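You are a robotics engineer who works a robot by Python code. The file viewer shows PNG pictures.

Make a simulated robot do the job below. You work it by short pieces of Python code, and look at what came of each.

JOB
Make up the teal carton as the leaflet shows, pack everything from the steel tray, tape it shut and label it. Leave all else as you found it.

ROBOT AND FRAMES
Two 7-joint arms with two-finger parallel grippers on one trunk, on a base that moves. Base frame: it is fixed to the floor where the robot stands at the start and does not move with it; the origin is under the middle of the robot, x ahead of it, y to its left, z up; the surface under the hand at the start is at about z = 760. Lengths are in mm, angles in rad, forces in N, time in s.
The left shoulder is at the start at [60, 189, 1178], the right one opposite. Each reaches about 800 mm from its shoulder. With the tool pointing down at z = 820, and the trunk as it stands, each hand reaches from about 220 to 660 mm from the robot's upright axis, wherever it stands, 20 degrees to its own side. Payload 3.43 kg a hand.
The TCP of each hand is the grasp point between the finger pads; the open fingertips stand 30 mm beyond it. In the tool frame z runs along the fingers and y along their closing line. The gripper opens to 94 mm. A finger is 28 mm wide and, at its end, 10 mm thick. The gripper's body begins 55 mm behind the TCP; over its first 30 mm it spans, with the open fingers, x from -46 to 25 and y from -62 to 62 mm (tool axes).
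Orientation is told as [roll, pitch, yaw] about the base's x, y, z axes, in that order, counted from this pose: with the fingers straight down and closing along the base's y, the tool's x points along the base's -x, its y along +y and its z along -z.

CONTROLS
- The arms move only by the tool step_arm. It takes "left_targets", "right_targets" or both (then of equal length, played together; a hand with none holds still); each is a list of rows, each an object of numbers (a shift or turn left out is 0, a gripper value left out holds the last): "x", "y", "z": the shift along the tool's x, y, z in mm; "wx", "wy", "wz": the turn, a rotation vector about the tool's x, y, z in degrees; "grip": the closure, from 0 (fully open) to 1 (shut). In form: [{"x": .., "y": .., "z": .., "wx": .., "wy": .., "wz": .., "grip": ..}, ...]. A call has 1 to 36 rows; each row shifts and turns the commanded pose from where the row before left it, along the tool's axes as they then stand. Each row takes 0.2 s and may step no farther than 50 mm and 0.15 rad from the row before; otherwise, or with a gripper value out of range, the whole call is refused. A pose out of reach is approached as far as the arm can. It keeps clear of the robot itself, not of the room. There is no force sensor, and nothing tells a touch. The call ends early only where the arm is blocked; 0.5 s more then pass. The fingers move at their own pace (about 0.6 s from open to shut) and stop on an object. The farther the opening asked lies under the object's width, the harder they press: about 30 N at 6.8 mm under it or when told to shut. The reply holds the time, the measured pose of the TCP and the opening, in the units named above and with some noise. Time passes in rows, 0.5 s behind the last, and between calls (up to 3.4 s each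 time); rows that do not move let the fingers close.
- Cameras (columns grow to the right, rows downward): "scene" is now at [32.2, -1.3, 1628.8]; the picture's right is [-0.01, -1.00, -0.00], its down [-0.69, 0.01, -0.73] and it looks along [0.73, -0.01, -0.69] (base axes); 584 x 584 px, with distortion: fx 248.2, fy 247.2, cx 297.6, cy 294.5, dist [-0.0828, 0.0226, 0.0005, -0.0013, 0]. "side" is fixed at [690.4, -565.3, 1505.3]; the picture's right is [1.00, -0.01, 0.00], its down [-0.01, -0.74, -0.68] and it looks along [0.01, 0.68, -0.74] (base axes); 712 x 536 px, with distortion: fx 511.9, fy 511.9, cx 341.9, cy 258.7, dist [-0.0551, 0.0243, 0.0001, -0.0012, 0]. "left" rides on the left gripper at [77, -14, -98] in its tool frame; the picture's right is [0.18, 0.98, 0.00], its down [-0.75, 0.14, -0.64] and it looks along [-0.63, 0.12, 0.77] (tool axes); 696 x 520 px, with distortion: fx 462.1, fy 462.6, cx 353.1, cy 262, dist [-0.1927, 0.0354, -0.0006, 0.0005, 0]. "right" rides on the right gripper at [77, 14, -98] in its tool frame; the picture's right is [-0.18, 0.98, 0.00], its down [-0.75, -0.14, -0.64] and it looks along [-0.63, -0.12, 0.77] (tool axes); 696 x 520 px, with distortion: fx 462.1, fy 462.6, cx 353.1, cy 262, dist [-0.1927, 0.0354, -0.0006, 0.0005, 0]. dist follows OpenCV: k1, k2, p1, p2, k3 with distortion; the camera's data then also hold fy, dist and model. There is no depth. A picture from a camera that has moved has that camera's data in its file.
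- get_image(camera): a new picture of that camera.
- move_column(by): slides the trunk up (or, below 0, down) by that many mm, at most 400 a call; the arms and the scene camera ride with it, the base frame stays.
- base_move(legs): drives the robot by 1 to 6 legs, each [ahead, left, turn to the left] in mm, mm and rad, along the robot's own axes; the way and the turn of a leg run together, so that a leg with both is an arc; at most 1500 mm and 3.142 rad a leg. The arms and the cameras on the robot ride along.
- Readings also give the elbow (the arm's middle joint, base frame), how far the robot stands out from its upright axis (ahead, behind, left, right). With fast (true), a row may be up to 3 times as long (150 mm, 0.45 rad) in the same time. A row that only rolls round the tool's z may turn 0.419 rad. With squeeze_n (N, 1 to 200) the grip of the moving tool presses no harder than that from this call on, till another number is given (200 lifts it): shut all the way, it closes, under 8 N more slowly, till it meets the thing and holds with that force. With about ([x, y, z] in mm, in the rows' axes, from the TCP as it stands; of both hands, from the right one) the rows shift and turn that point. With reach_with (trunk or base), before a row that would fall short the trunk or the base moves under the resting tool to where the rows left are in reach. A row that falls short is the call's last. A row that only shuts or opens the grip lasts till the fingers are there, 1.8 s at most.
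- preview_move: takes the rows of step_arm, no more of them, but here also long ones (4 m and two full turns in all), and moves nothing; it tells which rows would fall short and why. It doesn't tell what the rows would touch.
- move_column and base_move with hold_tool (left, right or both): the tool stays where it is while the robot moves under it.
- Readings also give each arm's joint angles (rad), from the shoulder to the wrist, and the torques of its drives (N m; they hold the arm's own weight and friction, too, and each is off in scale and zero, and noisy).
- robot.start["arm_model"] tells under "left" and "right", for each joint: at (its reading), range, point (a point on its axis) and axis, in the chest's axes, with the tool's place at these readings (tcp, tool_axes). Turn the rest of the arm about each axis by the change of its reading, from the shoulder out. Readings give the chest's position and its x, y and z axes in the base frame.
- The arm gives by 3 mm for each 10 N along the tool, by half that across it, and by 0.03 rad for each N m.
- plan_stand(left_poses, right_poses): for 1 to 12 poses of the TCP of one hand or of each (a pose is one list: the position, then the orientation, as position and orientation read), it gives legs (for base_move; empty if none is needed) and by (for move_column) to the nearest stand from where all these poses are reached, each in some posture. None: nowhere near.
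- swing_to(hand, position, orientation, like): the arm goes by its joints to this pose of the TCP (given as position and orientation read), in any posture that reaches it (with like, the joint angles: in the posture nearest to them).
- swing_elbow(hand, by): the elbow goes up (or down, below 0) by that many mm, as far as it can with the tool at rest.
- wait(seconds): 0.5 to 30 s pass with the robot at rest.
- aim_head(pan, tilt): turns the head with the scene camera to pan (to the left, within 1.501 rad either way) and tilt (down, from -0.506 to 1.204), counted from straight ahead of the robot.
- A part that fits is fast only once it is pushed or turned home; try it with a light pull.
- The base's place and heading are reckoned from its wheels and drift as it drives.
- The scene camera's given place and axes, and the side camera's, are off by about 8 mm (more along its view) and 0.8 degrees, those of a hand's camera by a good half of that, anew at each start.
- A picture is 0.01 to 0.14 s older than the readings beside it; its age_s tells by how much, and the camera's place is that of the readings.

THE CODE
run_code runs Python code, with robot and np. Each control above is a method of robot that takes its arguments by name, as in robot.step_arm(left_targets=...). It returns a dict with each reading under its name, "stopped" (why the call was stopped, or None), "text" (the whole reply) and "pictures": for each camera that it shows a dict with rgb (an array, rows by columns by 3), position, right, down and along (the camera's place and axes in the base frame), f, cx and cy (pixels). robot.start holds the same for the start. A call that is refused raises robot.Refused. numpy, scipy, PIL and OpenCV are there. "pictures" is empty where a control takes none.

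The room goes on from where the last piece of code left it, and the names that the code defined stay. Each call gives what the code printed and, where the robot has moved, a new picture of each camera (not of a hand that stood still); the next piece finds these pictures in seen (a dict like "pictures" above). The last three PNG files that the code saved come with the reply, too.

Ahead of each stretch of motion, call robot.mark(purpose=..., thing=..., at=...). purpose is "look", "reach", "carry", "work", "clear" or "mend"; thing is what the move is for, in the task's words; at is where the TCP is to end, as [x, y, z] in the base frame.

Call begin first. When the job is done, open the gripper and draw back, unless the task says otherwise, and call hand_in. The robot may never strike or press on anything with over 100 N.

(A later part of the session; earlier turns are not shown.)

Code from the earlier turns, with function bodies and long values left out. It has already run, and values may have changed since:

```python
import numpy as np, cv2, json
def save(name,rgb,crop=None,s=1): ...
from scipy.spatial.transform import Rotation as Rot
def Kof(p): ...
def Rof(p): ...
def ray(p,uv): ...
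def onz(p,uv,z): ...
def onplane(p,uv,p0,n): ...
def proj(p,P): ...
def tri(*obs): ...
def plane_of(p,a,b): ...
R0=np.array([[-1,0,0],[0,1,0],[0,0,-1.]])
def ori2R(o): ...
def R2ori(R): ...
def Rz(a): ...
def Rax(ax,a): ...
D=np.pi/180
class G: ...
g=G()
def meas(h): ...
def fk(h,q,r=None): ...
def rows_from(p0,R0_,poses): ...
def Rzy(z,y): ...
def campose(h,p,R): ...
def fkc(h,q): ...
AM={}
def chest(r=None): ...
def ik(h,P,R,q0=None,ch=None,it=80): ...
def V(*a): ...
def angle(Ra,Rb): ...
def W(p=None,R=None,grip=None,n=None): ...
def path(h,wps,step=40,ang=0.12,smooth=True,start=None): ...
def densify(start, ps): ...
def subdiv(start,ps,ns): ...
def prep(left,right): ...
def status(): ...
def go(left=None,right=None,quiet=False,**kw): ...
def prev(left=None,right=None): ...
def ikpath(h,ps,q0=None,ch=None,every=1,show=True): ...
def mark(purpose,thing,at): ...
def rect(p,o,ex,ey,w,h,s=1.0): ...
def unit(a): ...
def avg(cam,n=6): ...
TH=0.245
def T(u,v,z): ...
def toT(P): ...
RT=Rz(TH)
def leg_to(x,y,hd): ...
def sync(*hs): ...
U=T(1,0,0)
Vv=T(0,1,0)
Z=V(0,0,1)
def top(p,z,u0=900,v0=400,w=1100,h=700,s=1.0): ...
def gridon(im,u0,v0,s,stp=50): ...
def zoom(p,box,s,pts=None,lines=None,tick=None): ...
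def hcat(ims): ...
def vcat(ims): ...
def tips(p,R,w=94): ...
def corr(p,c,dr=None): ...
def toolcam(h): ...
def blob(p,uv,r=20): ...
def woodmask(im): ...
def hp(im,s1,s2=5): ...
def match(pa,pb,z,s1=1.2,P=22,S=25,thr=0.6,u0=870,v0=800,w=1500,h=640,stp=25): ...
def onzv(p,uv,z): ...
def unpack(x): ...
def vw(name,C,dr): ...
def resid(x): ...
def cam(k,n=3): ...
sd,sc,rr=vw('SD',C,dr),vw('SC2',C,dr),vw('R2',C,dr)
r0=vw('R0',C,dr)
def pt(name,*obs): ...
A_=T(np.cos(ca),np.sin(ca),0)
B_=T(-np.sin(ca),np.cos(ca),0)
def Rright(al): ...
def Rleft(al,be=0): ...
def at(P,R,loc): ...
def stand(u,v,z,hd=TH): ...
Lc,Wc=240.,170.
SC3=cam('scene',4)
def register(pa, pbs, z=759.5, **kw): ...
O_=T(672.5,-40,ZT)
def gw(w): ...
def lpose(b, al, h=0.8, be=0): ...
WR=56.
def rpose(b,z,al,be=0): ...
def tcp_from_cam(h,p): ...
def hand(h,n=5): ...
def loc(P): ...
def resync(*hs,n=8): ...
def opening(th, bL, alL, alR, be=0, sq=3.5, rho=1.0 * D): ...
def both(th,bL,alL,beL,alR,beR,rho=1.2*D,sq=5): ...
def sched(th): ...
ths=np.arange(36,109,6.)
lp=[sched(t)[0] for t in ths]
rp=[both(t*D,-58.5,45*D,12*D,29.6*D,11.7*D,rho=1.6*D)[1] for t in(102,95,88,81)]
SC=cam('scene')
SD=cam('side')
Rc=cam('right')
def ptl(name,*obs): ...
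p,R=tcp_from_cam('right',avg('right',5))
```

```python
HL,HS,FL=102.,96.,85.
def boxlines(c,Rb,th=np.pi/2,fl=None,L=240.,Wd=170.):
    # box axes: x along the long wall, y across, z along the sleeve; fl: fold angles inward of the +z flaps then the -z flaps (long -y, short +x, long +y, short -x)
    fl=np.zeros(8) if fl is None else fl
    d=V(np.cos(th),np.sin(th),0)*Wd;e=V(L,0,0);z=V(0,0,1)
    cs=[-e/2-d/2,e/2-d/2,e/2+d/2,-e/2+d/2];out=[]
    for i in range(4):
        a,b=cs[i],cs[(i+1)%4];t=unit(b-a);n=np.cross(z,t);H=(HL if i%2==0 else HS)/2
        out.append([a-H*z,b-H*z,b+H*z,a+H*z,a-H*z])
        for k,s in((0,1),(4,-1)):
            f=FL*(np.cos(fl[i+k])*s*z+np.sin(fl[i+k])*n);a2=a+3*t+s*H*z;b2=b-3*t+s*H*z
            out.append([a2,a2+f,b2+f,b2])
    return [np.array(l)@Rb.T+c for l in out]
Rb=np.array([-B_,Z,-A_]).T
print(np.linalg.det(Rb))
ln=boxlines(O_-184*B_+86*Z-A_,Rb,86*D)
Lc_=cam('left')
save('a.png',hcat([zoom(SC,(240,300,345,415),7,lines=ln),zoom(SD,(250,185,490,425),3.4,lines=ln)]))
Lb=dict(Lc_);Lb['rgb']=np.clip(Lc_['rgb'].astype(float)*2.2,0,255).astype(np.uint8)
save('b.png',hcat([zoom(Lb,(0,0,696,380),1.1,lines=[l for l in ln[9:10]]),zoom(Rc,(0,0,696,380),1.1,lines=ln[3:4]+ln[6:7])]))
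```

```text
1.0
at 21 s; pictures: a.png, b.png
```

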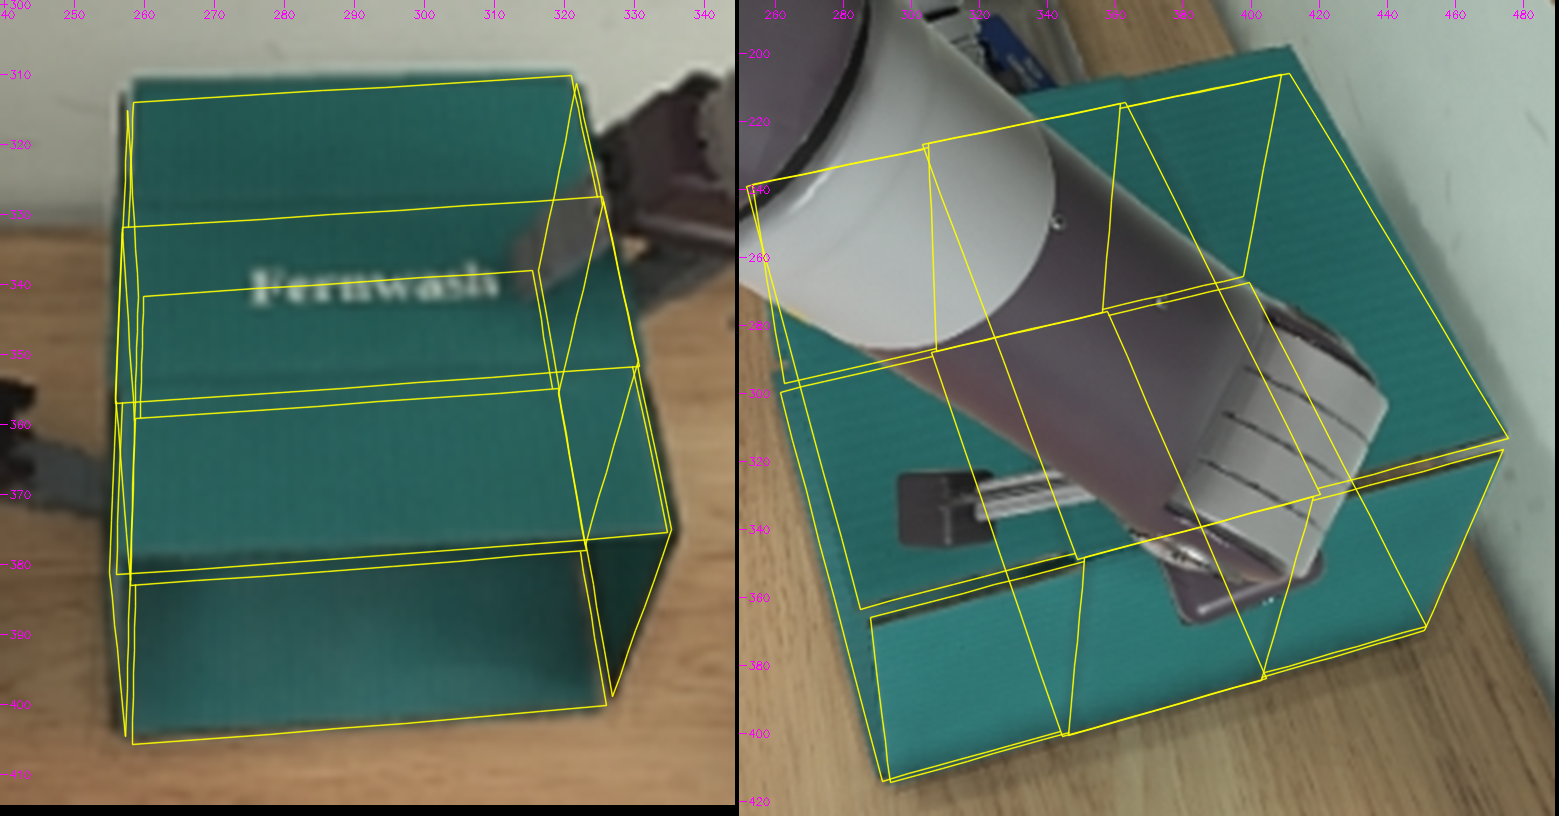

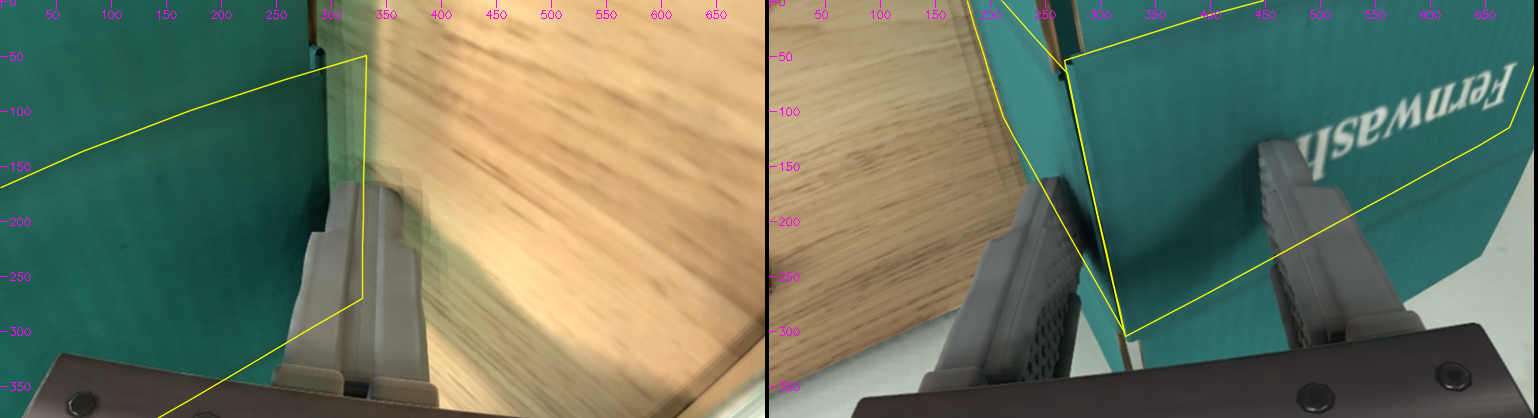

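```python
save('a.png',hcat([zoom(rr,(40,20,200,290),4),zoom(r0,(10,220,130,350),4)]))
def gunR(mu,psi):
    m=T(np.cos(mu),np.sin(mu),0);n=np.cross(Z,m)
    d=lambda a:V(np.cos(a),np.sin(a),0)
    return np.array([m,-Z,n]).T@np.array([d(psi-np.pi/2),d(psi),V(0,0,1)]),m,n
def toolG(gam,ha=-13*D):
    h=V(np.cos(ha),np.sin(ha),0);y=V(-np.sin(ha),np.cos(ha),0)
    return Rzy(np.cos(gam)*V(0,0,-1)+np.sin(gam)*h,y)
tcpG=V(428-613,-554+631,6)
keys=[(-132,-50,-15),(-132,0,-20),(-120,12,-25),(-40,12,-35),(40,12,-48),(120,12,-58),(132,0,-62),(132,-60,-62),(135,-60,-40)]
def tapeposes(c,mu,gam):
    out=[]
    for x,z,ps in keys:
        Rg,m,n=gunR(mu,ps*D);P=c+x*m+z*Z
        out.append((P+Rg@tcpG,Rg@toolG(gam)))
    return out
seeds=[[0.2,0.6,0.5,1.5,-1.5,-1.0,1.5],[0.2,0.6,0.5,1.5,1.5,0.8,-1.5],[0.2,0.6,0.5,1.5,-1.5,-1.0,-1.0],[0,0.6,0.5,1.5,0,-1,0]]
import time;t0=time.time();res=[]
for mu in(90,120,150,180,210):
  for du in(330,420,510):
    for dv in(-200,-100,0,100):
      for zc in(1178,1300,1400):
        ps=tapeposes(T(du,dv,950),mu*D,36*D);ch=stand(0,0,zc);best=None
        for s in seeds[:1]+seeds[3:]:
            q=s;E=0;Q=[];wr=[]
            for P,R in ps:
                q,e,a,pts=ik('right',P,R,q,ch,it=40);E=max(E,e+300*a);Q.append(q);wr.append(toT(pts[5]))
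                if E>5:break
            if E<=5:
                Q=np.array(Q);lo,hi=AM['right']['range'].T
                best=(mu,du,dv,zc,round(min((Q-lo).min(),(hi-Q).min()),2),round(np.abs(np.diff(Q,axis=0)).max(),2),wr[0].round(),wr[-2].round());break
        if best:res.append(best);print(best)
print(time.time()-t0)
```

```text
(90, 330, -200, 1300, np.float64(0.02), np.float64(1.14), array([ 158., -354., 1219.]), array([ 158.,  150., 1124.]))
(90, 330, -200, 1400, np.float64(0.02), np.float64(1.13), array([ 158., -354., 1219.]), array([ 158.,  150., 1124.]))
(90, 330, -100, 1300, np.float64(0.02), np.float64(1.02), array([ 158., -254., 1219.]), array([ 158.,  250., 1124.]))
(90, 330, -100, 1400, np.float64(0.02), np.float64(1.01), array([ 158., -254., 1219.]), array([ 158.,  250., 1124.]))
(90, 420, -200, 1300, np.float64(0.02), np.float64(0.75), array([ 248., -354., 1218.]), array([ 248.,  150., 1124.]))
(90, 420, -200, 1400, np.float64(0.06), np.float64(0.7), array([ 248., -354., 1219.]), array([ 248.,  150., 1124.]))
(90, 420, -100, 1300, np.float64(0.02), np.float64(0.74), array([ 247., -255., 1218.]), array([ 248.,  250., 1124.]))
(90, 420, -100, 1400, np.float64(0.02), np.float64(0.73), array([ 248., -254., 1219.]), array([ 248.,  250., 1124.]))
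(90, 420, 0, 1178, np.float64(0.02), np.float64(0.66), array([ 248., -154., 1219.]), array([ 248.,  350., 1124.]))
(120, 330, -200, 1400, np.float64(0.02), np.float64(1.75), array([ 258., -420., 1219.]), array([   6.,   17., 1124.]))
(120, 330, -100, 1300, np.float64(0.02), np.float64(1.07), array([ 258., -320., 1219.]), array([   6.,  117., 1124.]))
(120, 330, -100, 1400, np.float64(0.11), np.float64(1.0), array([ 258., -320., 1219.]), array([   6.,  117., 1124.]))
(120, 330, 0, 1300, np.float64(0.03), np.float64(0.88), array([ 258., -220., 1219.]), array([   6.,  217., 1124.]))
(120, 330, 0, 1400, np.float64(0.06), np.float64(0.81), array([ 258., -220., 1219.]), array([   6.,  217., 1124.]))
(120, 420, 0, 1400, np.float64(0.02), np.float64(0.68), array([ 348., -220., 1219.]), array([  96.,  217., 1124.]))
(120, 510, 0, 1178, np.float64(0.02), np.float64(0.49), array([ 438., -220., 1219.]), array([ 186.,  217., 1124.]))
(120, 510, 100, 1178, np.float64(0.11), np.float64(0.54), array([ 438., -120., 1219.]), array([ 186.,  317., 1124.]))
11.512747764587402
at 21 s; pictures: a.png
```

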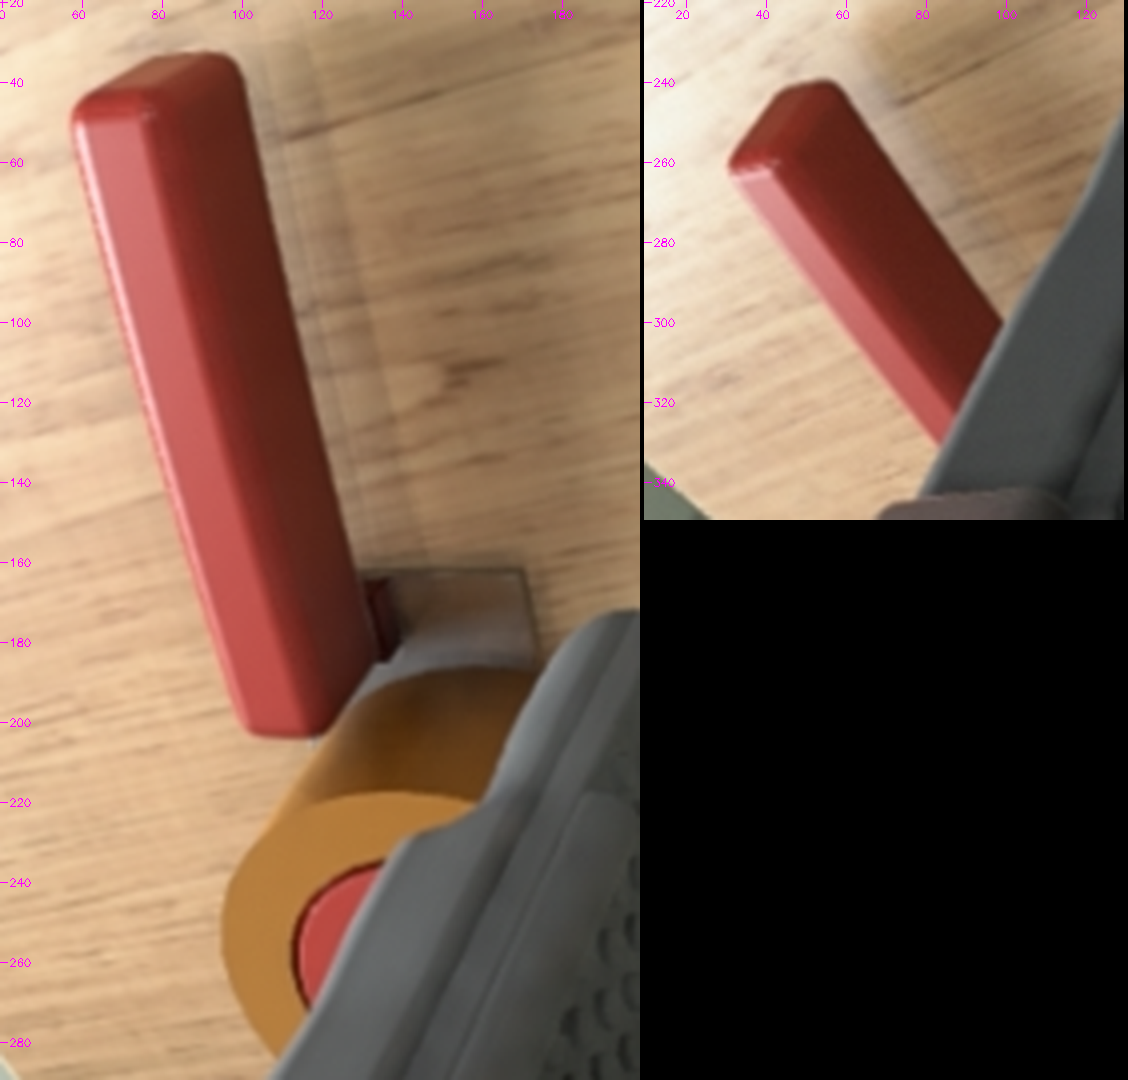

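```python
pt('handle end top',(rr,(67.5,48)),(r0,(37,261.5)),(SC3,(401,467.5)))
pt('handle end top 2',(rr,(67.5,48)),(r0,(37,261.5)))
pt('handle head top',(rr,(110,202)),(SC3,(398.5,422.5)))
pt('handle end low',(rr,(92,34)),(r0,(53,240.5)))
for z in(800,805): print(z,[toT(onz(rr,uv,z)).round(1) for uv in[(58,48),(77,48),(100,201),(120,202)]])
def ikseeds(h,P,R,ch):
    c,C=ch;w=C.T@(P-205*R[:,2]-c)-V(58.7,189 if h=='left' else -189,0)
    j1=np.arctan2(w[1],w[0])*(1 if h=='left' else -1);out=[]
    for j5 in(-2.2,-1,0,1,2.2):
      for j6 in(-1.2,0.6):
        for j7 in(-2,0,2):
            q,e,a,pts=ik(h,P,R,[j1,0.5,0.4,1.7,j5,j6,j7],ch,it=40)
            if e+300*a<2 and not any(np.abs(q[4:]-o[4:]).max()<0.6 for o in out): out.append(q)
    return out
keys=[(-132,-50,-20),(-132,0,-22),(-120,12,-25),(-40,12,-35),(40,12,-48),(120,12,-58),(132,0,-62),(132,-60,-62),(135,-60,-40)]
t0=time.time()
for mu in(180,205,230):
  for du in(330,390):
    for dv in(-180,-100,-20):
      for zc in(1280,1400):
        ps=tapeposes(T(du,dv,950),mu*D,38*D);ch=stand(0,0,zc)
        for s in ikseeds('right',*ps[0],ch):
            q=s;Q=[];E=[]
            for P,R in ps:
                q,e,a,pts=ik('right',P,R,q,ch,it=40);E.append(round(e+300*a));Q.append(q)
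            if max(E)<40: print(mu,du,dv,zc,E,Q[0],Q[-2])
print(time.time()-t0)
```

```text
handle end top [ 331.5 -529.   806.3] [1.9, 0.6, 1.6]
handle end top 2 [ 333.2 -533.9  801.8] [0.1, 0.1]
handle head top [ 452.7 -558.1  805.7] [0.1, 0.1]
handle end low [ 332.5 -529.   773.4] [0.0, 0.0]
800 [array([ 331. , -542.3,  800. ]), array([ 335.4, -528.2,  800. ]), array([ 452.7, -570.8,  800. ]), array([ 457.4, -553.7,  800. ])]
805 [array([ 330.5, -538.8,  805. ]), array([ 334.9, -524.9,  805. ]), array([ 450.2, -566.9,  805. ]), array([ 454.8, -550. ,  805. ])]
code4:34: RuntimeWarning: divide by zero encountered in scalar divide
  dq*=min(1,0.25/np.abs(dq).max());q=np.clip(q+dq,lo,hi)
40.2565598487854
at 21 s; pictures: none, as the robot has not moved
```

```python
import warnings;warnings.filterwarnings('ignore')
FLIP=np.diag([-1.,-1,1])
t0=time.time()
for flip in(1,0):
 for mu in(180,205,230):
  rs=[]
  for du in(330,390):
    for dv in(-180,-80,20):
      for zc in(1280,1400):
        ps=[(P,R@FLIP if flip else R) for P,R in tapeposes(T(du,dv,950),mu*D,38*D)];ch=stand(0,0,zc)
        for s in ikseeds('right',*ps[3],ch):
            Q={};E={}
            for seq in([3,2,1,0],[4,5,6,7,8]):
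                q=s
                for i in seq:
                    q,e,a,pts=ik('right',*ps[i],q,ch,it=40);E[i]=round(e+300*a);Q[i]=q
            rs.append((max(E.values()),mu,du,dv,zc,[E[i] for i in range(9)],Q[0],Q[3],Q[7]))
  rs.sort(key=lambda r:r[0])
  for r in rs[:4]: print(flip,*r)
print(time.time()-t0)
```

```text
1 0 180 390 -180 1280 [0, 0, 0, 0, 0, 0, 0, 0, 0] [ 0.33  0.98  0.09  1.4  -2.17 -1.2   0.55] [ 0.51  0.44  0.31  2.06 -2.   -1.07 -0.09] [ 1.72  0.65  0.85  2.13 -2.59 -0.71 -1.24]
1 0 180 390 -180 1400 [0, 0, 0, 0, 0, 0, 0, 0, 0] [ 0.33  1.29  0.09  1.22 -2.12 -1.13  0.43] [ 0.51  0.77  0.42  1.89 -1.84 -0.98 -0.4 ] [ 1.72  1.18  0.76  1.79 -2.52 -0.63 -1.33]
1 0 180 390 -80 1280 [0, 0, 0, 0, 0, 0, 0, 0, 0] [ 0.13  0.93  0.09  1.53 -2.   -1.06  0.55] [ 0.21  0.36  0.34  2.19 -1.67 -0.97 -0.16] [ 1.95  0.75  1.08  2.21 -2.62 -0.29 -1.41]
1 0 180 390 -80 1400 [0, 0, 0, 0, 0, 0, 0, 0, 0] [ 0.13  1.24  0.11  1.35 -1.92 -1.    0.39] [ 0.21  0.71  0.49  1.99 -1.46 -0.97 -0.53] [ 1.95  1.5   0.63  2.03 -2.32 -0.19 -1.71]
1 0 205 330 -80 1400 [0, 0, 0, 0, 0, 0, 0, 0, 0] [-0.02  1.21  0.15  1.35 -2.14 -1.1   0.31] [ 0.21  0.74  0.45  1.94 -1.94 -0.97 -0.47] [ 1.46  1.21  0.62  1.81 -2.84 -0.67 -1.12]
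1 0 205 330 20 1280 [0, 0, 0, 0, 0, 0, 0, 0, 0] [-0.24  0.95  0.09  1.48 -2.06 -1.11  0.55] [-0.12  0.39  0.33  2.14 -1.79 -1.   -0.14] [ 1.35  0.66  1.04  2.18 -2.49 -0.49 -1.43]
1 0 205 330 20 1400 [0, 0, 0, 0, 0, 0, 0, 0, 0] [-0.24  1.26  0.1   1.3  -1.99 -1.04  0.41] [-0.12  0.73  0.47  1.96 -1.6  -0.96 -0.48] [ 1.35  1.29  0.81  1.88 -2.36 -0.41 -1.58]
1 0 205 390 -180 1280 [0, 0, 0, 0, 0, 0, 0, 0, 0] [ 0.17  1.11  0.04  1.16 -2.37 -1.44  0.55] [ 0.43  0.59  0.24  1.79 -2.35 -1.29 -0.03] [ 1.3   0.8   0.52  1.86 -2.77 -1.13 -0.98]
1 0 230 330 20 1280 [0, 0, 0, 0, 0, 0, 0, 0, 0] [-0.39  1.1   0.04  1.2  -2.29 -1.36  0.6 ] [-0.17  0.55  0.26  1.87 -2.21 -1.2  -0.02] [ 0.78  0.72  0.65  2.   -2.64 -0.96 -1.08]
1 0 230 330 20 1400 [0, 0, 0, 0, 0, 0, 0, 0, 0] [-0.39  1.42  0.03  1.   -2.27 -1.29  0.51] [-0.17  0.85  0.34  1.73 -2.11 -1.07 -0.24] [ 0.78  1.16  0.63  1.67 -2.6  -0.88 -1.15]
1 0 230 390 -80 1280 [0, 0, 0, 0, 0, 0, 0, 0, 0] [-0.18  1.23 -0.01  0.99 -2.43 -1.57  0.58] [ 0.09  0.69  0.2   1.65 -2.43 -1.4  -0.  ] [ 0.86  0.88  0.42  1.7  -2.79 -1.28 -0.92]
1 0 230 390 -80 1400 [0, 0, 0, 0, 0, 0, 0, 0, 0] [-0.18  1.58 -0.05  0.74 -2.43 -1.52  0.53] [ 0.09  0.97  0.26  1.51 -2.4  -1.24 -0.15] [ 0.86  1.27  0.41  1.41 -2.78 -1.21 -0.95]
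0 32 180 330 -180 1400 [29, 32, 23, 0, 0, 0, 0, 0, 0] [ 0.36  1.24 -0.08  1.73  1.15  0.94  0.13] [ 0.62  0.92  0.11  2.27  1.34  0.92 -0.66] [ 2.05  1.5   0.15  2.14  0.09  0.51 -1.03]
0 49 180 330 -80 1400 [49, 46, 16, 0, 0, 8, 34, 34, 0] [ 0.15  1.4  -0.4   2.06 -1.59 -0.92  2.98] [ 0.26  0.57  0.72  2.06 -1.41 -0.98  2.43] [ 2.23  1.82 -0.09  2.41 -0.83  0.22 -0.2 ]
0 49 180 330 20 1400 [47, 43, 13, 0, 0, 21, 49, 49, 0] [-0.11  1.35 -0.3   2.02 -1.34 -0.91  2.98] [-0.18  0.56  0.73  2.06 -0.99 -1.07  2.46] [-2.23  1.29  0.85  1.9   0.97 -1.58  2.98]
0 70 180 330 -180 1400 [70, 66, 37, 0, 0, 0, 21, 22, 0] [ 0.39  1.26 -0.11  1.88 -1.82 -0.94  2.98] [ 0.62  0.64  0.61  1.97 -1.86 -0.94  2.59] [ 1.96  1.69 -0.22  2.35 -2.84 -0.46  1.97]
0 49 205 330 -80 1400 [46, 49, 40, 1, 0, 0, 0, 0, 0] [-0.05  1.26 -0.1   1.67  1.1   0.94  0.18] [ 0.21  1.1  -0.21  2.32  1.25  0.94 -0.55] [ 1.46  1.58 -0.04  2.21  0.35  0.57 -1.18]
0 91 205 330 -80 1400 [91, 87, 58, 0, 0, 0, 0, 0, 0] [-0.    1.31 -0.16  1.84 -1.85 -0.95  2.98] [ 0.21  0.69  0.54  1.89 -1.95 -0.97  2.7 ] [ 1.46  1.21  0.63  1.8  -2.84 -0.67  2.02]
0 97 205 330 -180 1400 [97, 93, 65, 0, 0, 9, 34, 33, 0] [ 0.23  1.24 -0.03  1.74 -2.08 -0.99  2.98] [ 0.51  0.84  0.31  1.89 -2.28 -1.03  2.76] [ 1.45  1.57 -0.22  2.05 -2.84 -0.89  2.08]
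0 102 205 330 20 1400 [102, 97, 67, 0, 0, 0, 0, 0, 0] [-0.23  1.31 -0.16  1.82 -1.61 -0.93  2.98] [-0.12  0.67  0.56  1.89 -1.61 -0.96  2.69] [ 1.35  1.21  0.93  1.79 -2.42 -0.45  1.63]
0 102 230 330 -180 1400 [102, 96, 69, 0, 0, 80, 99, 98, 65] [ 0.05  1.28 -0.06  1.68 -2.36 -1.07  2.98] [ 0.36  0.92  0.25  1.7  -2.6  -1.19  2.84] [ 1.07  1.65 -0.35  1.71 -2.84 -1.26  2.15]
0 116 230 330 -80 1400 [116, 111, 83, 0, 0, 0, 21, 20, 0] [-0.16  1.28 -0.06  1.7  -2.12 -1.02  2.98] [ 0.1   0.89  0.27  1.79 -2.35 -1.1   2.84] [ 0.98  1.57 -0.22  1.94 -2.84 -1.01  2.11]
0 137 230 330 -180 1280 [134, 137, 112, 0, 0, 86, 102, 100, 75] [ 0.08  1.01 -0.11  1.9  -2.37 -1.16  2.98] [ 0.36  0.62  0.19  1.83 -2.63 -1.39  2.96] [ 1.07  1.24 -0.22  1.9  -2.84 -1.35  2.17]
0 141 230 330 20 1400 [141, 136, 106, 0, 0, 0, 0, 0, 0] [-0.36  1.48 -0.43  1.84 -1.89 -0.98  2.98] [-0.17  0.81  0.42  1.68 -2.12 -1.07  2.91] [ 0.78  1.12  0.71  1.61 -2.61 -0.89  2.01]
57.73455214500427
at 21 s; pictures: none, as the robot has not moved
```

```python
l1=lpose(-62,32*D,0.8,8*D);l2=lpose(-52,22*D,1.5,5*D)
RDn=Rz(TH)@R0
def Rt(yaw=0,fwd=0,left=0):
    # tool down in the bench frame; tilted so that it points forward / to the left; then yawed about itself
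    return RT@Rax((1,0,0),left)@Rax((0,1,0),-fwd)@Rz(yaw)@R0
lp=path('left',[W(*l1,n=2),W(*l2,n=2),W(T(650,-10,880),Rt(0,5*D,-12*D),n=3),W(T(560,-40,1080),Rt(0,10*D,0),n=6)])
p,R=g.cmd['right']
rp=path('right',[W(p-25*B_+25*Z,n=2),W(T(600,-400,1030),Rt(0,20*D,0),n=6),W(T(520,-417,1030),Rt(0,35*D,0),grip=gw(50),n=5)])
prev(lp,rp)
mark('clear','teal carton',rp[-1][0])
go(lp,rp)
```

```text
13 rows: every row is in reach
left [ 549.3   95.5 1084.4] ori [ 0.   -0.17  0.25] w 0.0 | err [-3.7 -1.5  4.4] 0.003 q [-0.01  0.19  0.2   2.02 -0.01  0.55  0.02] tq [ 0.06 -8.46 -7.32 -4.3  -0.02  0.03 -0.02]
right [ 609.7 -278.1 1026.9] ori [ 0.   -0.61  0.25] w 50.4 | err [ 4.1  0.3 -3.1] 0.007 q [ 0.01 -0.33  1.    2.05 -0.05 -0.19  0.04] tq [ 0.19 -4.84 -9.04 -3.45  0.06 -0.9   0.01]
t 25.3 base [182.3, -185.9, 0.245] chest [183.6, -189.5, 1176.3] stopped None
at 25 s; pictures: scene, right, left, side
```

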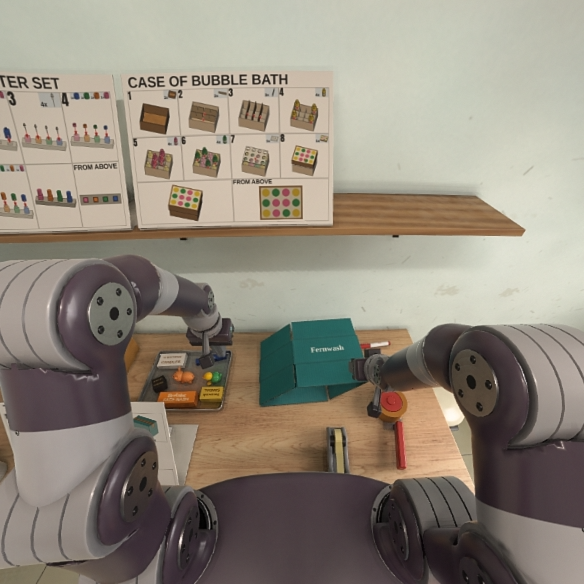

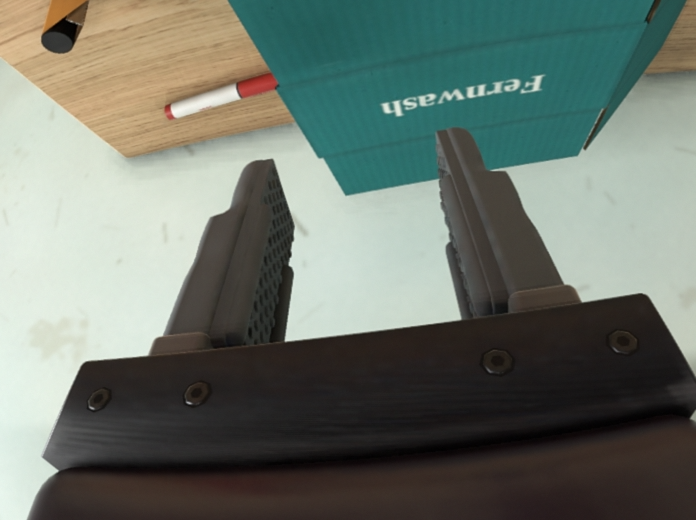

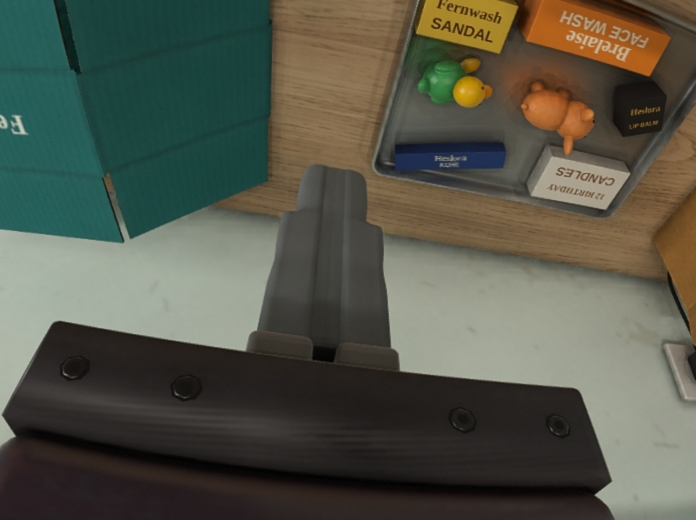

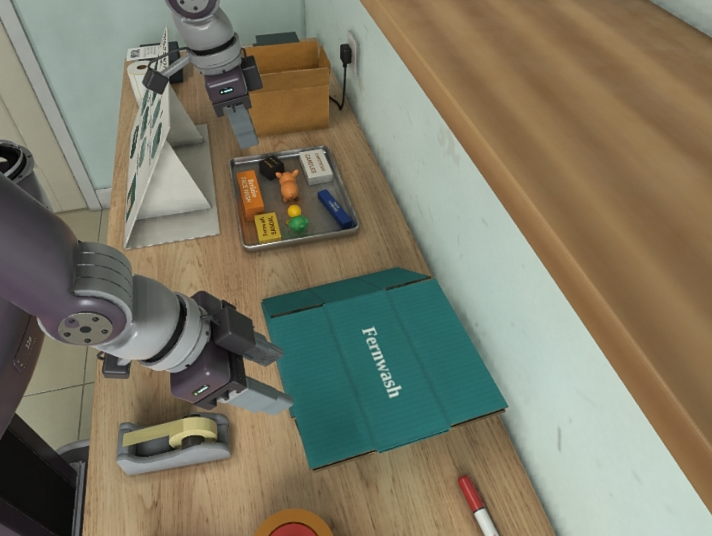

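```python
SC=cam('scene');SD=cam('side');Rc=cam('right');Lc_=cam('left');Ltray=Lc_;SDtray=SD;SCtray=SC
ptl('top far left',(SC,(292,321.5)),(SD,(434.5,279.5)))
ptl('top far right',(SC,(351,318.5)),(SD,(507.5,407.5)),(Rc,(347,195)))
ptl('top near left',(SC,(298,388)),(SD,(270,319)))
print(loc(onz(SC,(260,405),761)),loc(onz(SC,(327,401),761)))
th=41*D
ln=boxlines(O_+(-66-120-85*np.cos(th))*B_+(2+85*np.sin(th))*Z,Rb,th)
save('a.png',hcat([zoom(SC,(245,305,375,415),6,lines=ln),zoom(SD,(250,255,520,480),3,lines=ln)]))
save('b.png',zoom(Lc_,(360,0,696,230),4))
```

```text
top far left [ 129.8 -196.6  121. ] [0.4, 0.4]
top far right [ 130.5 -426.8  119.8] [3.6, 1.9, 4.2]
top near left [-139.8 -195.2  117.5] [2.3, 2.3]
[-135.99  -66.71    1.  ] [-141.27 -297.72    1.  ]
at 25 s; pictures: a.png, b.png
```

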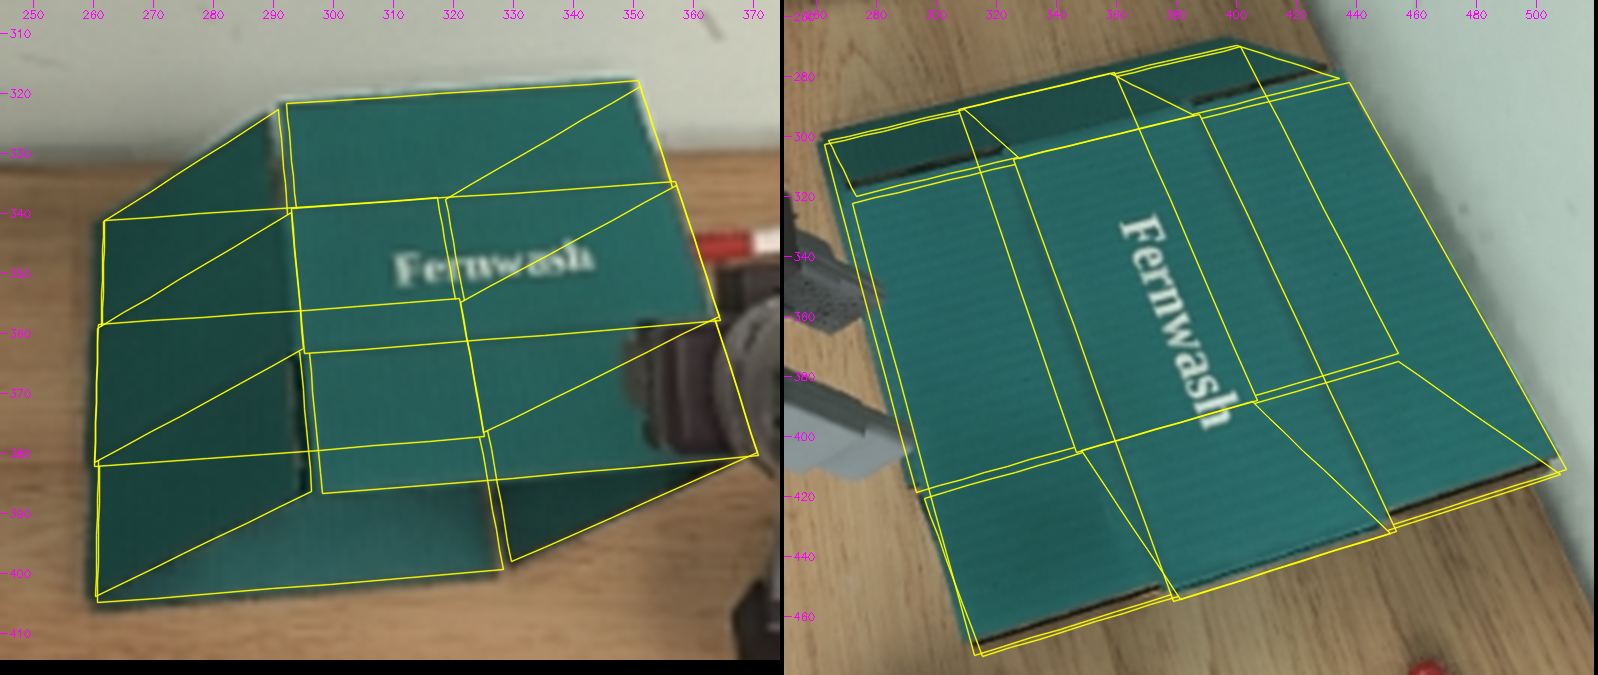

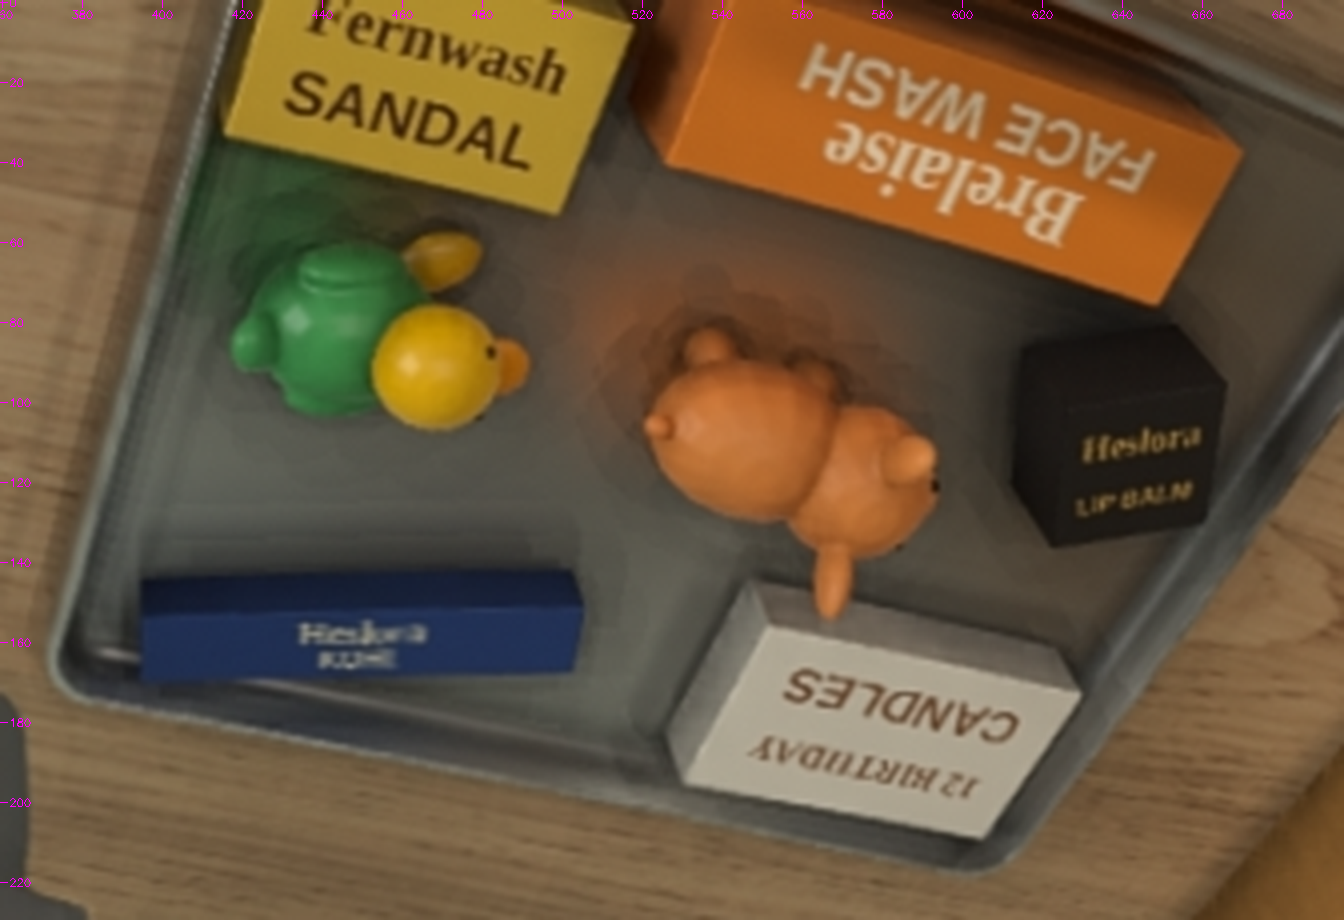

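```python
pt('dispenser roll top',(sd,(196,421)),(SC3,(339,434)))
print('disp rear',toT(onz(sd,(228,420),800)),toT(onz(rr,(335,143),800)))
tg=T(85,-65,0);lg=leg_to(tg[0],tg[1],TH);print(lg)
mark('reach','teal carton',T(474,-254,1027))
g.r=robot.base_move(legs=[lg]);resync();status()
SD=cam('side');Rc=cam('right');Lc_=cam('left')
A1,B1=register(SD,[Rc,Lc_],S=16)
```

```text
dispenser roll top [ 420.  -359.6  835.9] [2.0, 2.0]
disp rear [ 460.82 -348.98  800.  ] [ 443.16 -372.75  800.  ]
[-46.76481356431589, 159.5665467213696, 0.0]
left [ 466.4  241.1 1084.3] ori [ 0.   -0.17  0.25] w 0.0 | err [0.6 0.5 0.9] 0.002 q [-0.    0.19  0.2   2.02 -0.01  0.55  0.02] tq [-0.3  -8.61 -7.3  -4.27 -0.01 -0.08 -0.04]
right [ 526.5 -132.2 1028.3] ori [ 0.   -0.61  0.25] w 50.4 | err [ 0.1 -1.1  0.8] 0.001 q [ 0.01 -0.33  1.    2.05 -0.05 -0.19  0.04] tq [-0.07 -5.23 -8.92 -3.58  0.17 -0.87 -0.06]
t 27.2 base [95.0, -42.1, 0.241] chest [100.3, -43.4, 1177.5] stopped None
 n 61 61 shift (right,near) [-1.31 -3.42]
 n 186 182 shift (right,near) [ 0.09 -0.09]
at 27 s; pictures: scene, right, left, side
```

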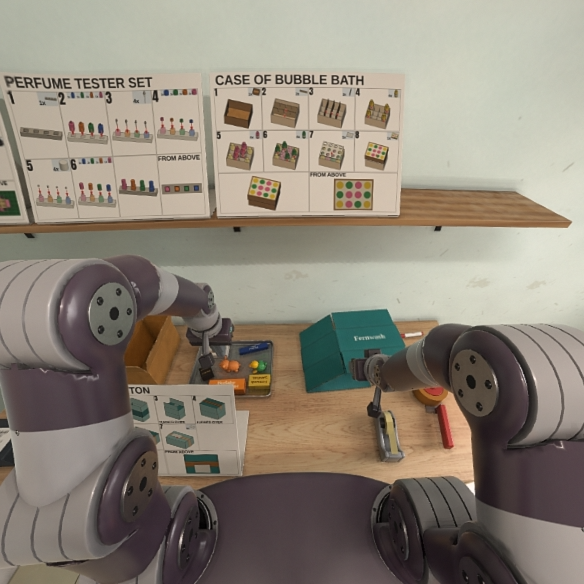

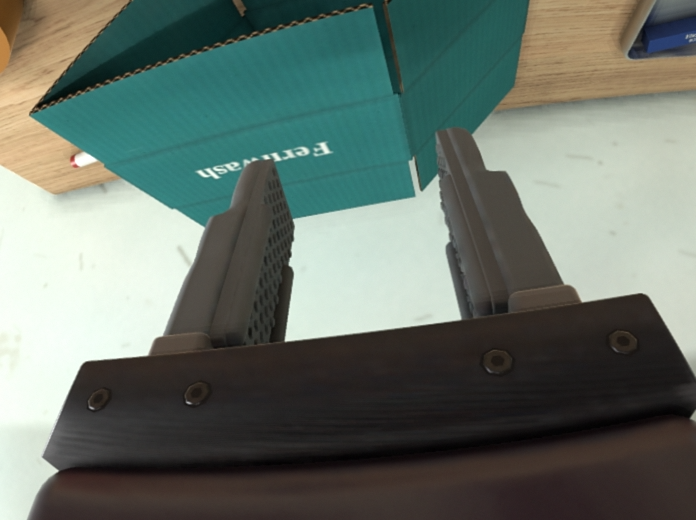

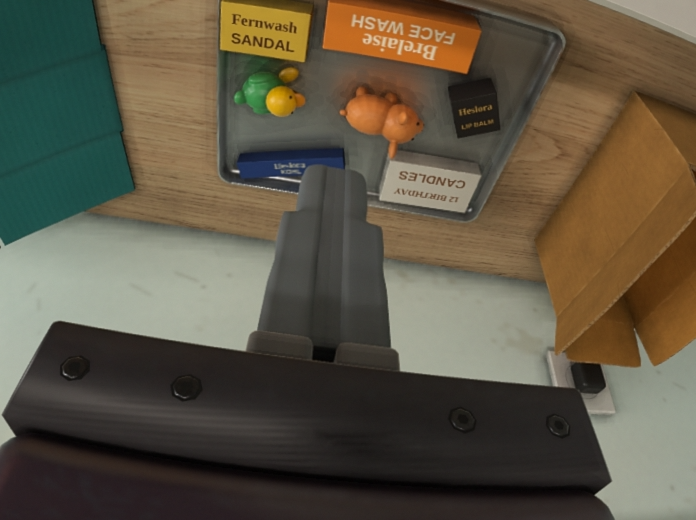

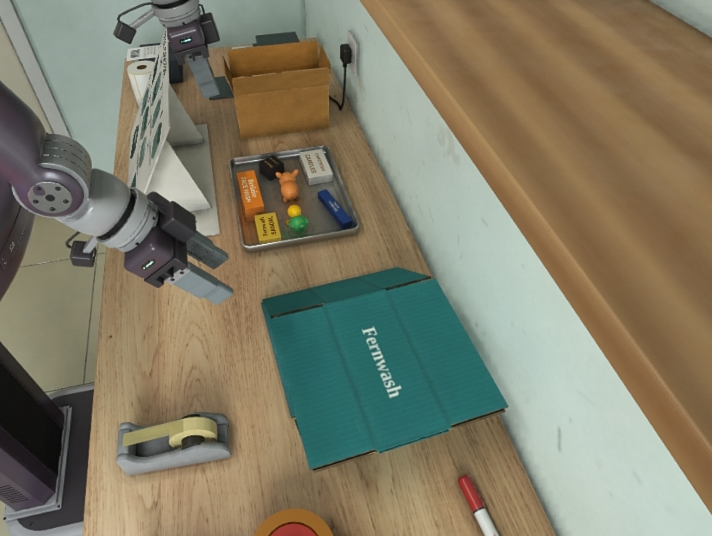

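```python
Ltray2=Lc_;SCtray2=SC=cam('scene')
c1=ptl('flap near left',(Rc,(374,7)),(SD,(270,319)))
c2=ptl('flap near right',(Rc,(30,113)),(SD,(313,467)))
print(toT(c1),toT(c2))
dl=10*D
Rp=Rzy(np.cos(dl)*A_-np.sin(dl)*Z,-Z)
Pp=O_-98*A_-245*B_+(117+7)*Z
print(toT(Pp),Rp.T@B_)
ap=path('right',[W(Pp-85*A_+45*Z,Rp,grip=gw(44)),W(Pp-68*Rp[:,2],n=2),W(Pp,n=2)])
prev(None,ap);_=ikpath('right',ap,every=3)
R1_=Rax(B_,80*D)@Rp
Rend=Rt(0)
print(R1_.round(2),Rend.round(2))
su=[]
for ph in(0,8,16,24,32,40,48,56,64,72,80):
    f=ph/80;z=760+max(232*np.sin(x*D)+117*np.cos(x*D) for x in range(ph+1))+20+30*f
    P=Pp.copy();P[2]=z;P-=A_*50*f;su.append((P,Rax(B_,ph*D)@Rp,None))
su+=path('right',[W(T(440,-260,1075),Rend)],start=su[-1][:2])
prev(None,ap+su);_=ikpath('right',su,q0=_[-1][0],every=2)
```

```text
flap near left [-137.3 -193.   118.4] [1.1, 1.1]
flap near right [-134.5 -426.1  116.9] [0.5, 0.5]
[ 546.87 -240.84  878.41] [ 563.48 -473.29  876.93]
[ 589.2  -290.38  884.  ] [-1. -0.  0.]
19 rows: every row is in reach
0 [ 527. -137. 1027.] [-0.01 -0.29  0.98  2.1   0.12 -0.3  -0.21] 0.0 0.0 elbow [ 281. -192. 1431.]
3 [ 529. -151. 1018.] [-0.02 -0.27  1.07  2.14  0.22 -0.61 -0.58] 0.0 0.0 elbow [ 294. -187. 1417.]
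6 [ 535. -159. 1002.] [ 0.   -0.21  1.25  2.06  0.16 -0.96 -0.84] 0.0 0.0 elbow [ 321. -183. 1383.]
9 [ 543. -163.  978.] [ 0.08 -0.08  1.46  1.87  0.03 -1.27 -1.11] 0.0 0.0 elbow [ 351. -188. 1333.]
12 [ 553. -164.  950.] [ 0.21  0.12  1.62  1.57 -0.19 -1.48 -1.42] 0.0 0.0 elbow [ 372. -207. 1275.]
15 [ 567. -163.  912.] [ 0.31  0.42  1.63  1.28 -0.36 -1.57 -1.64] 0.0 0.0 elbow [ 392. -224. 1220.]
18 [ 642. -139.  884.] [ 0.19  0.66  1.47  1.02 -0.25 -1.4  -1.57] 0.0 0.0 elbow [ 416. -201. 1190.]
[[ 0.3  -0.95  0.  ]
 [-0.95 -0.3   0.  ]
 [-0.   -0.   -1.  ]] [[-0.97 -0.24  0.  ]
 [-0.24  0.97  0.  ]
 [ 0.    0.   -1.  ]]
44 rows: right hand would fall short: row 14, 15, 16, 17, 18, 19, 20, 21, 22 (row 14: the arm can't take that pose from this posture; short by 16.0 mm and 0.244 rad; another posture of the arm reaches the last pose; with reach_with the robot looks for a place from which the rows are in reach)
0 [ 642. -139.  897.] [ 0.19  0.59  1.48  1.06 -0.25 -1.39 -1.57] 0.0 0.0 elbow [ 413. -201. 1203.]
2 [ 633. -142.  962.] [ 0.18  0.1   1.39  1.49 -0.27 -0.96 -1.52] 0.1 0.0 elbow [ 380. -201. 1314.]
4 [ 623. -145. 1014.] [ 0.16 -0.1   1.14  1.71 -0.39 -0.46 -1.37] 0.0 0.0 elbow [ 341. -201. 1387.]
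6 [ 613. -148. 1049.] [ 0.14  0.24  0.34  2.09 -0.98 -0.13 -0.76] 0.0 0.0 elbow [ 355. -196. 1447.]
8 [ 604. -151. 1064.] [ 0.15  0.52 -0.22  2.22 -2.84 -0.34  1.09] 4.3 0.04 elbow [ 362. -197. 1457.]
9 [ 599. -152. 1067.] [ 0.17  0.48 -0.07  2.09 -2.84 -0.49  1.08] 12.3 0.11 elbow [ 370. -200. 1452.]
10 [ 594. -154. 1070.] [ 0.19  0.51 -0.07  2.03 -2.84 -0.63  1.09] 18.7 0.18 elbow [ 379. -202. 1446.]
11 [ 587. -153. 1070.] [ 0.18  0.49 -0.07  2.06 -2.84 -0.62  1.2 ] 18.7 0.18 elbow [ 374. -202. 1449.]
12 [ 579. -153. 1071.] [ 0.18  0.48 -0.07  2.09 -2.84 -0.61  1.32] 18.7 0.18 elbow [ 370. -201. 1451.]
13 [ 572. -152. 1071.] [ 0.17  0.46 -0.07  2.12 -2.84 -0.6   1.44] 18.6 0.18 elbow [ 365. -201. 1454.]
14 [ 565. -151. 1071.] [ 0.17  0.45 -0.07  2.15 -2.84 -0.59  1.56] 18.6 0.17 elbow [ 361. -200. 1457.]
15 [ 557. -151. 1072.] [ 0.16  0.43 -0.07  2.17 -2.84 -0.57  1.68] 18.6 0.17 elbow [ 356. -200. 1459.]
16 [ 550. -150. 1072.] [ 0.16  0.41 -0.07  2.2  -2.84 -0.56  1.8 ] 18.6 0.17 elbow [ 352. -199. 1462.]
17 [ 542. -150. 1072.] [ 0.15  0.4  -0.07  2.23 -2.84 -0.55  1.92] 18.6 0.16 elbow [ 347. -199. 1464.]
18 [ 535. -149. 1073.] [ 0.15  0.38 -0.07  2.26 -2.84 -0.54  2.04] 18.6 0.16 elbow [ 343. -199. 1466.]
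19 [ 527. -148. 1073.] [ 0.14  0.37 -0.07  2.28 -2.84 -0.53  2.16] 18.6 0.16 elbow [ 338. -198. 1468.]
20 [ 520. -148. 1074.] [ 0.14  0.35 -0.07  2.31 -2.84 -0.52  2.28] 18.7 0.16 elbow [ 334. -198. 1470.]
21 [ 512. -147. 1074.] [ 0.13  0.34 -0.07  2.33 -2.84 -0.51  2.4 ] 18.7 0.15 elbow [ 329. -198. 1472.]
22 [ 505. -147. 1074.] [ 0.13  0.32 -0.07  2.36 -2.84 -0.5   2.52] 18.8 0.15 elbow [ 324. -198. 1474.]
23 [ 497. -146. 1075.] [ 0.12  0.3  -0.07  2.38 -2.84 -0.5   2.64] 18.8 0.15 elbow [ 319. -197. 1476.]
24 [ 490. -146. 1075.] [ 0.11  0.29 -0.07  2.41 -2.84 -0.49  2.77] 18.9 0.15 elbow [ 315. -197. 1478.]
at 27 s; pictures: scene, side
```

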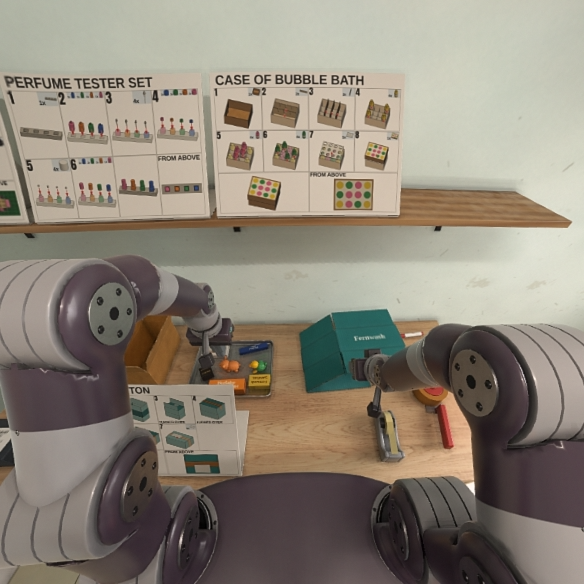

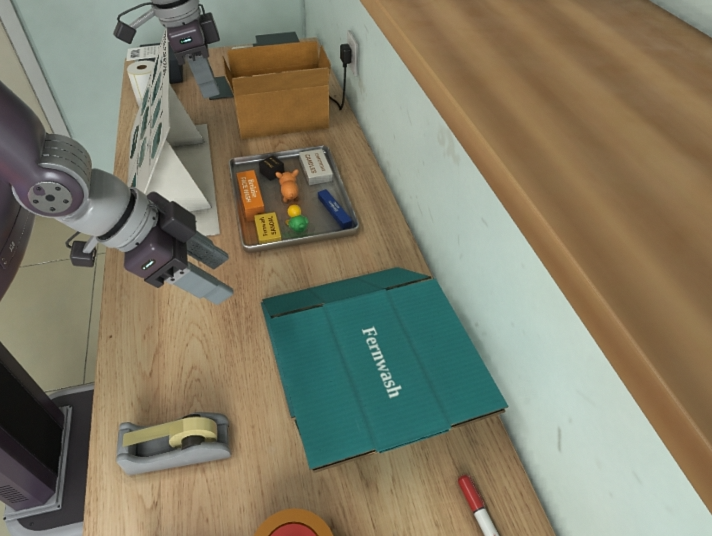

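```python
def shoulder(h):
    c,C=chest();return c+C@V(58.7,188.9 if h=='left' else -188.8,0)
def handpts(h,w=94):
    s=1 if h=='right' else -1;y=max(47,w/2+15)
    P=[(x,yy,z) for x in(-14,14) for yy in(-w/2-10,w/2+10) for z in(30,)]+[(x,yy,z) for x in(-46,25) for yy in(-y,y) for z in(-55,-85)]
    P+=[(x,14*s+yy,z) for x in(65,108) for yy in(-22,22) for z in(-88,-130)]
    P+=[(50*np.cos(a),50*np.sin(a),z) for a in np.arange(0,6.28,0.785) for z in(-110,-160,-205,-245)]
    return np.array(P,float)
def inplane(h,P,R):
    # yaw R about the vertical so that the tool lies in the arm's plane
    d=P-shoulder(h);return Rz(np.arctan2(d[1],d[0])-np.arctan2(R[1,2],R[0,2]))@R
def boxdist(pts,lo,hi):
    q=np.array([toT(p) for p in pts]);return np.linalg.norm(np.maximum(0,np.maximum(np.array(lo)-q,q-np.array(hi))),axis=1).min()
DISP=((295,-392,760),(460,-325,838))
ap=path('right',[W(Pp-88*A_+60*Z,Rp,grip=gw(44),n=12),W(Pp-78*Rp[:,2],n=2),W(Pp,n=3)])
print([round(boxdist(p+handpts('right',44)@R.T,*DISP)) for p,R,_ in ap])
print([loc(p+30*R[:,2]).round().tolist() for p,R,_ in ap[8:]])
def standup(Pp,Rp):
    su=[]
    for ph in(0,8,16,24,32,40,48,56,64,72,80):
        f=ph/80;z=760+max(232*np.sin(x*D)+117*np.cos(x*D) for x in range(ph+1))+20+35*f
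        P=Pp.copy();P[2]=z;P+=-U*60*f+Vv*30*min(1,2*f)
        R=Rax(B_,ph*D)@Rp
        if ph<80: dy=Rot.from_matrix(inplane('right',P,R)@R.T).as_rotvec()[2]
        su.append((P,Rz(dy*min(1,ph/24))@R,None))
    return su
su=standup(Pp,Rp)
su+=path('right',[W(T(430,-260,1075),Rend)],start=su[-1][:2])
prev(None,ap+su)
mark('reach','teal carton',Pp)
go(None,ap)
```

```text
[165, 167, 163, 153, 142, 130, 120, 111, 103, 97, 83, 69, 45, 23, 18, 17, 33]
[[-168.0, -244.0, 208.0], [-164.0, -245.0, 199.0], [-160.0, -245.0, 189.0], [-156.0, -245.0, 179.0], [-152.0, -245.0, 154.0], [-145.0, -245.0, 132.0], [-130.0, -245.0, 125.0], [-103.0, -245.0, 121.0], [-68.0, -245.0, 119.0]]
41 rows: every row is in reach
left [ 466.2  238.8 1085. ] ori [ 0.   -0.17  0.25] w 0.0 | err [ 0.4 -1.8  1.6] 0.002 q [-0.01  0.14  0.3   1.97 -0.01  0.56  0.02] tq [-0.34 -7.86 -7.69 -4.68 -0.01  0.01 -0.01]
right [ 645.2 -142.   883.2] ori [-1.4   0.    1.87] w 44.1 | err [ 3.2 -3.2 -0.8] 0.004 q [ 0.19  0.77  1.26  1.2  -0.25 -1.49 -1.59] tq [ -0.37 -11.06  -7.16  -1.2    0.12  -1.28  -0.05]
t 31.2 base [95.1, -42.2, 0.241] chest [101.6, -44.6, 1177.6] stopped None
at 31 s; pictures: scene, right, side
```

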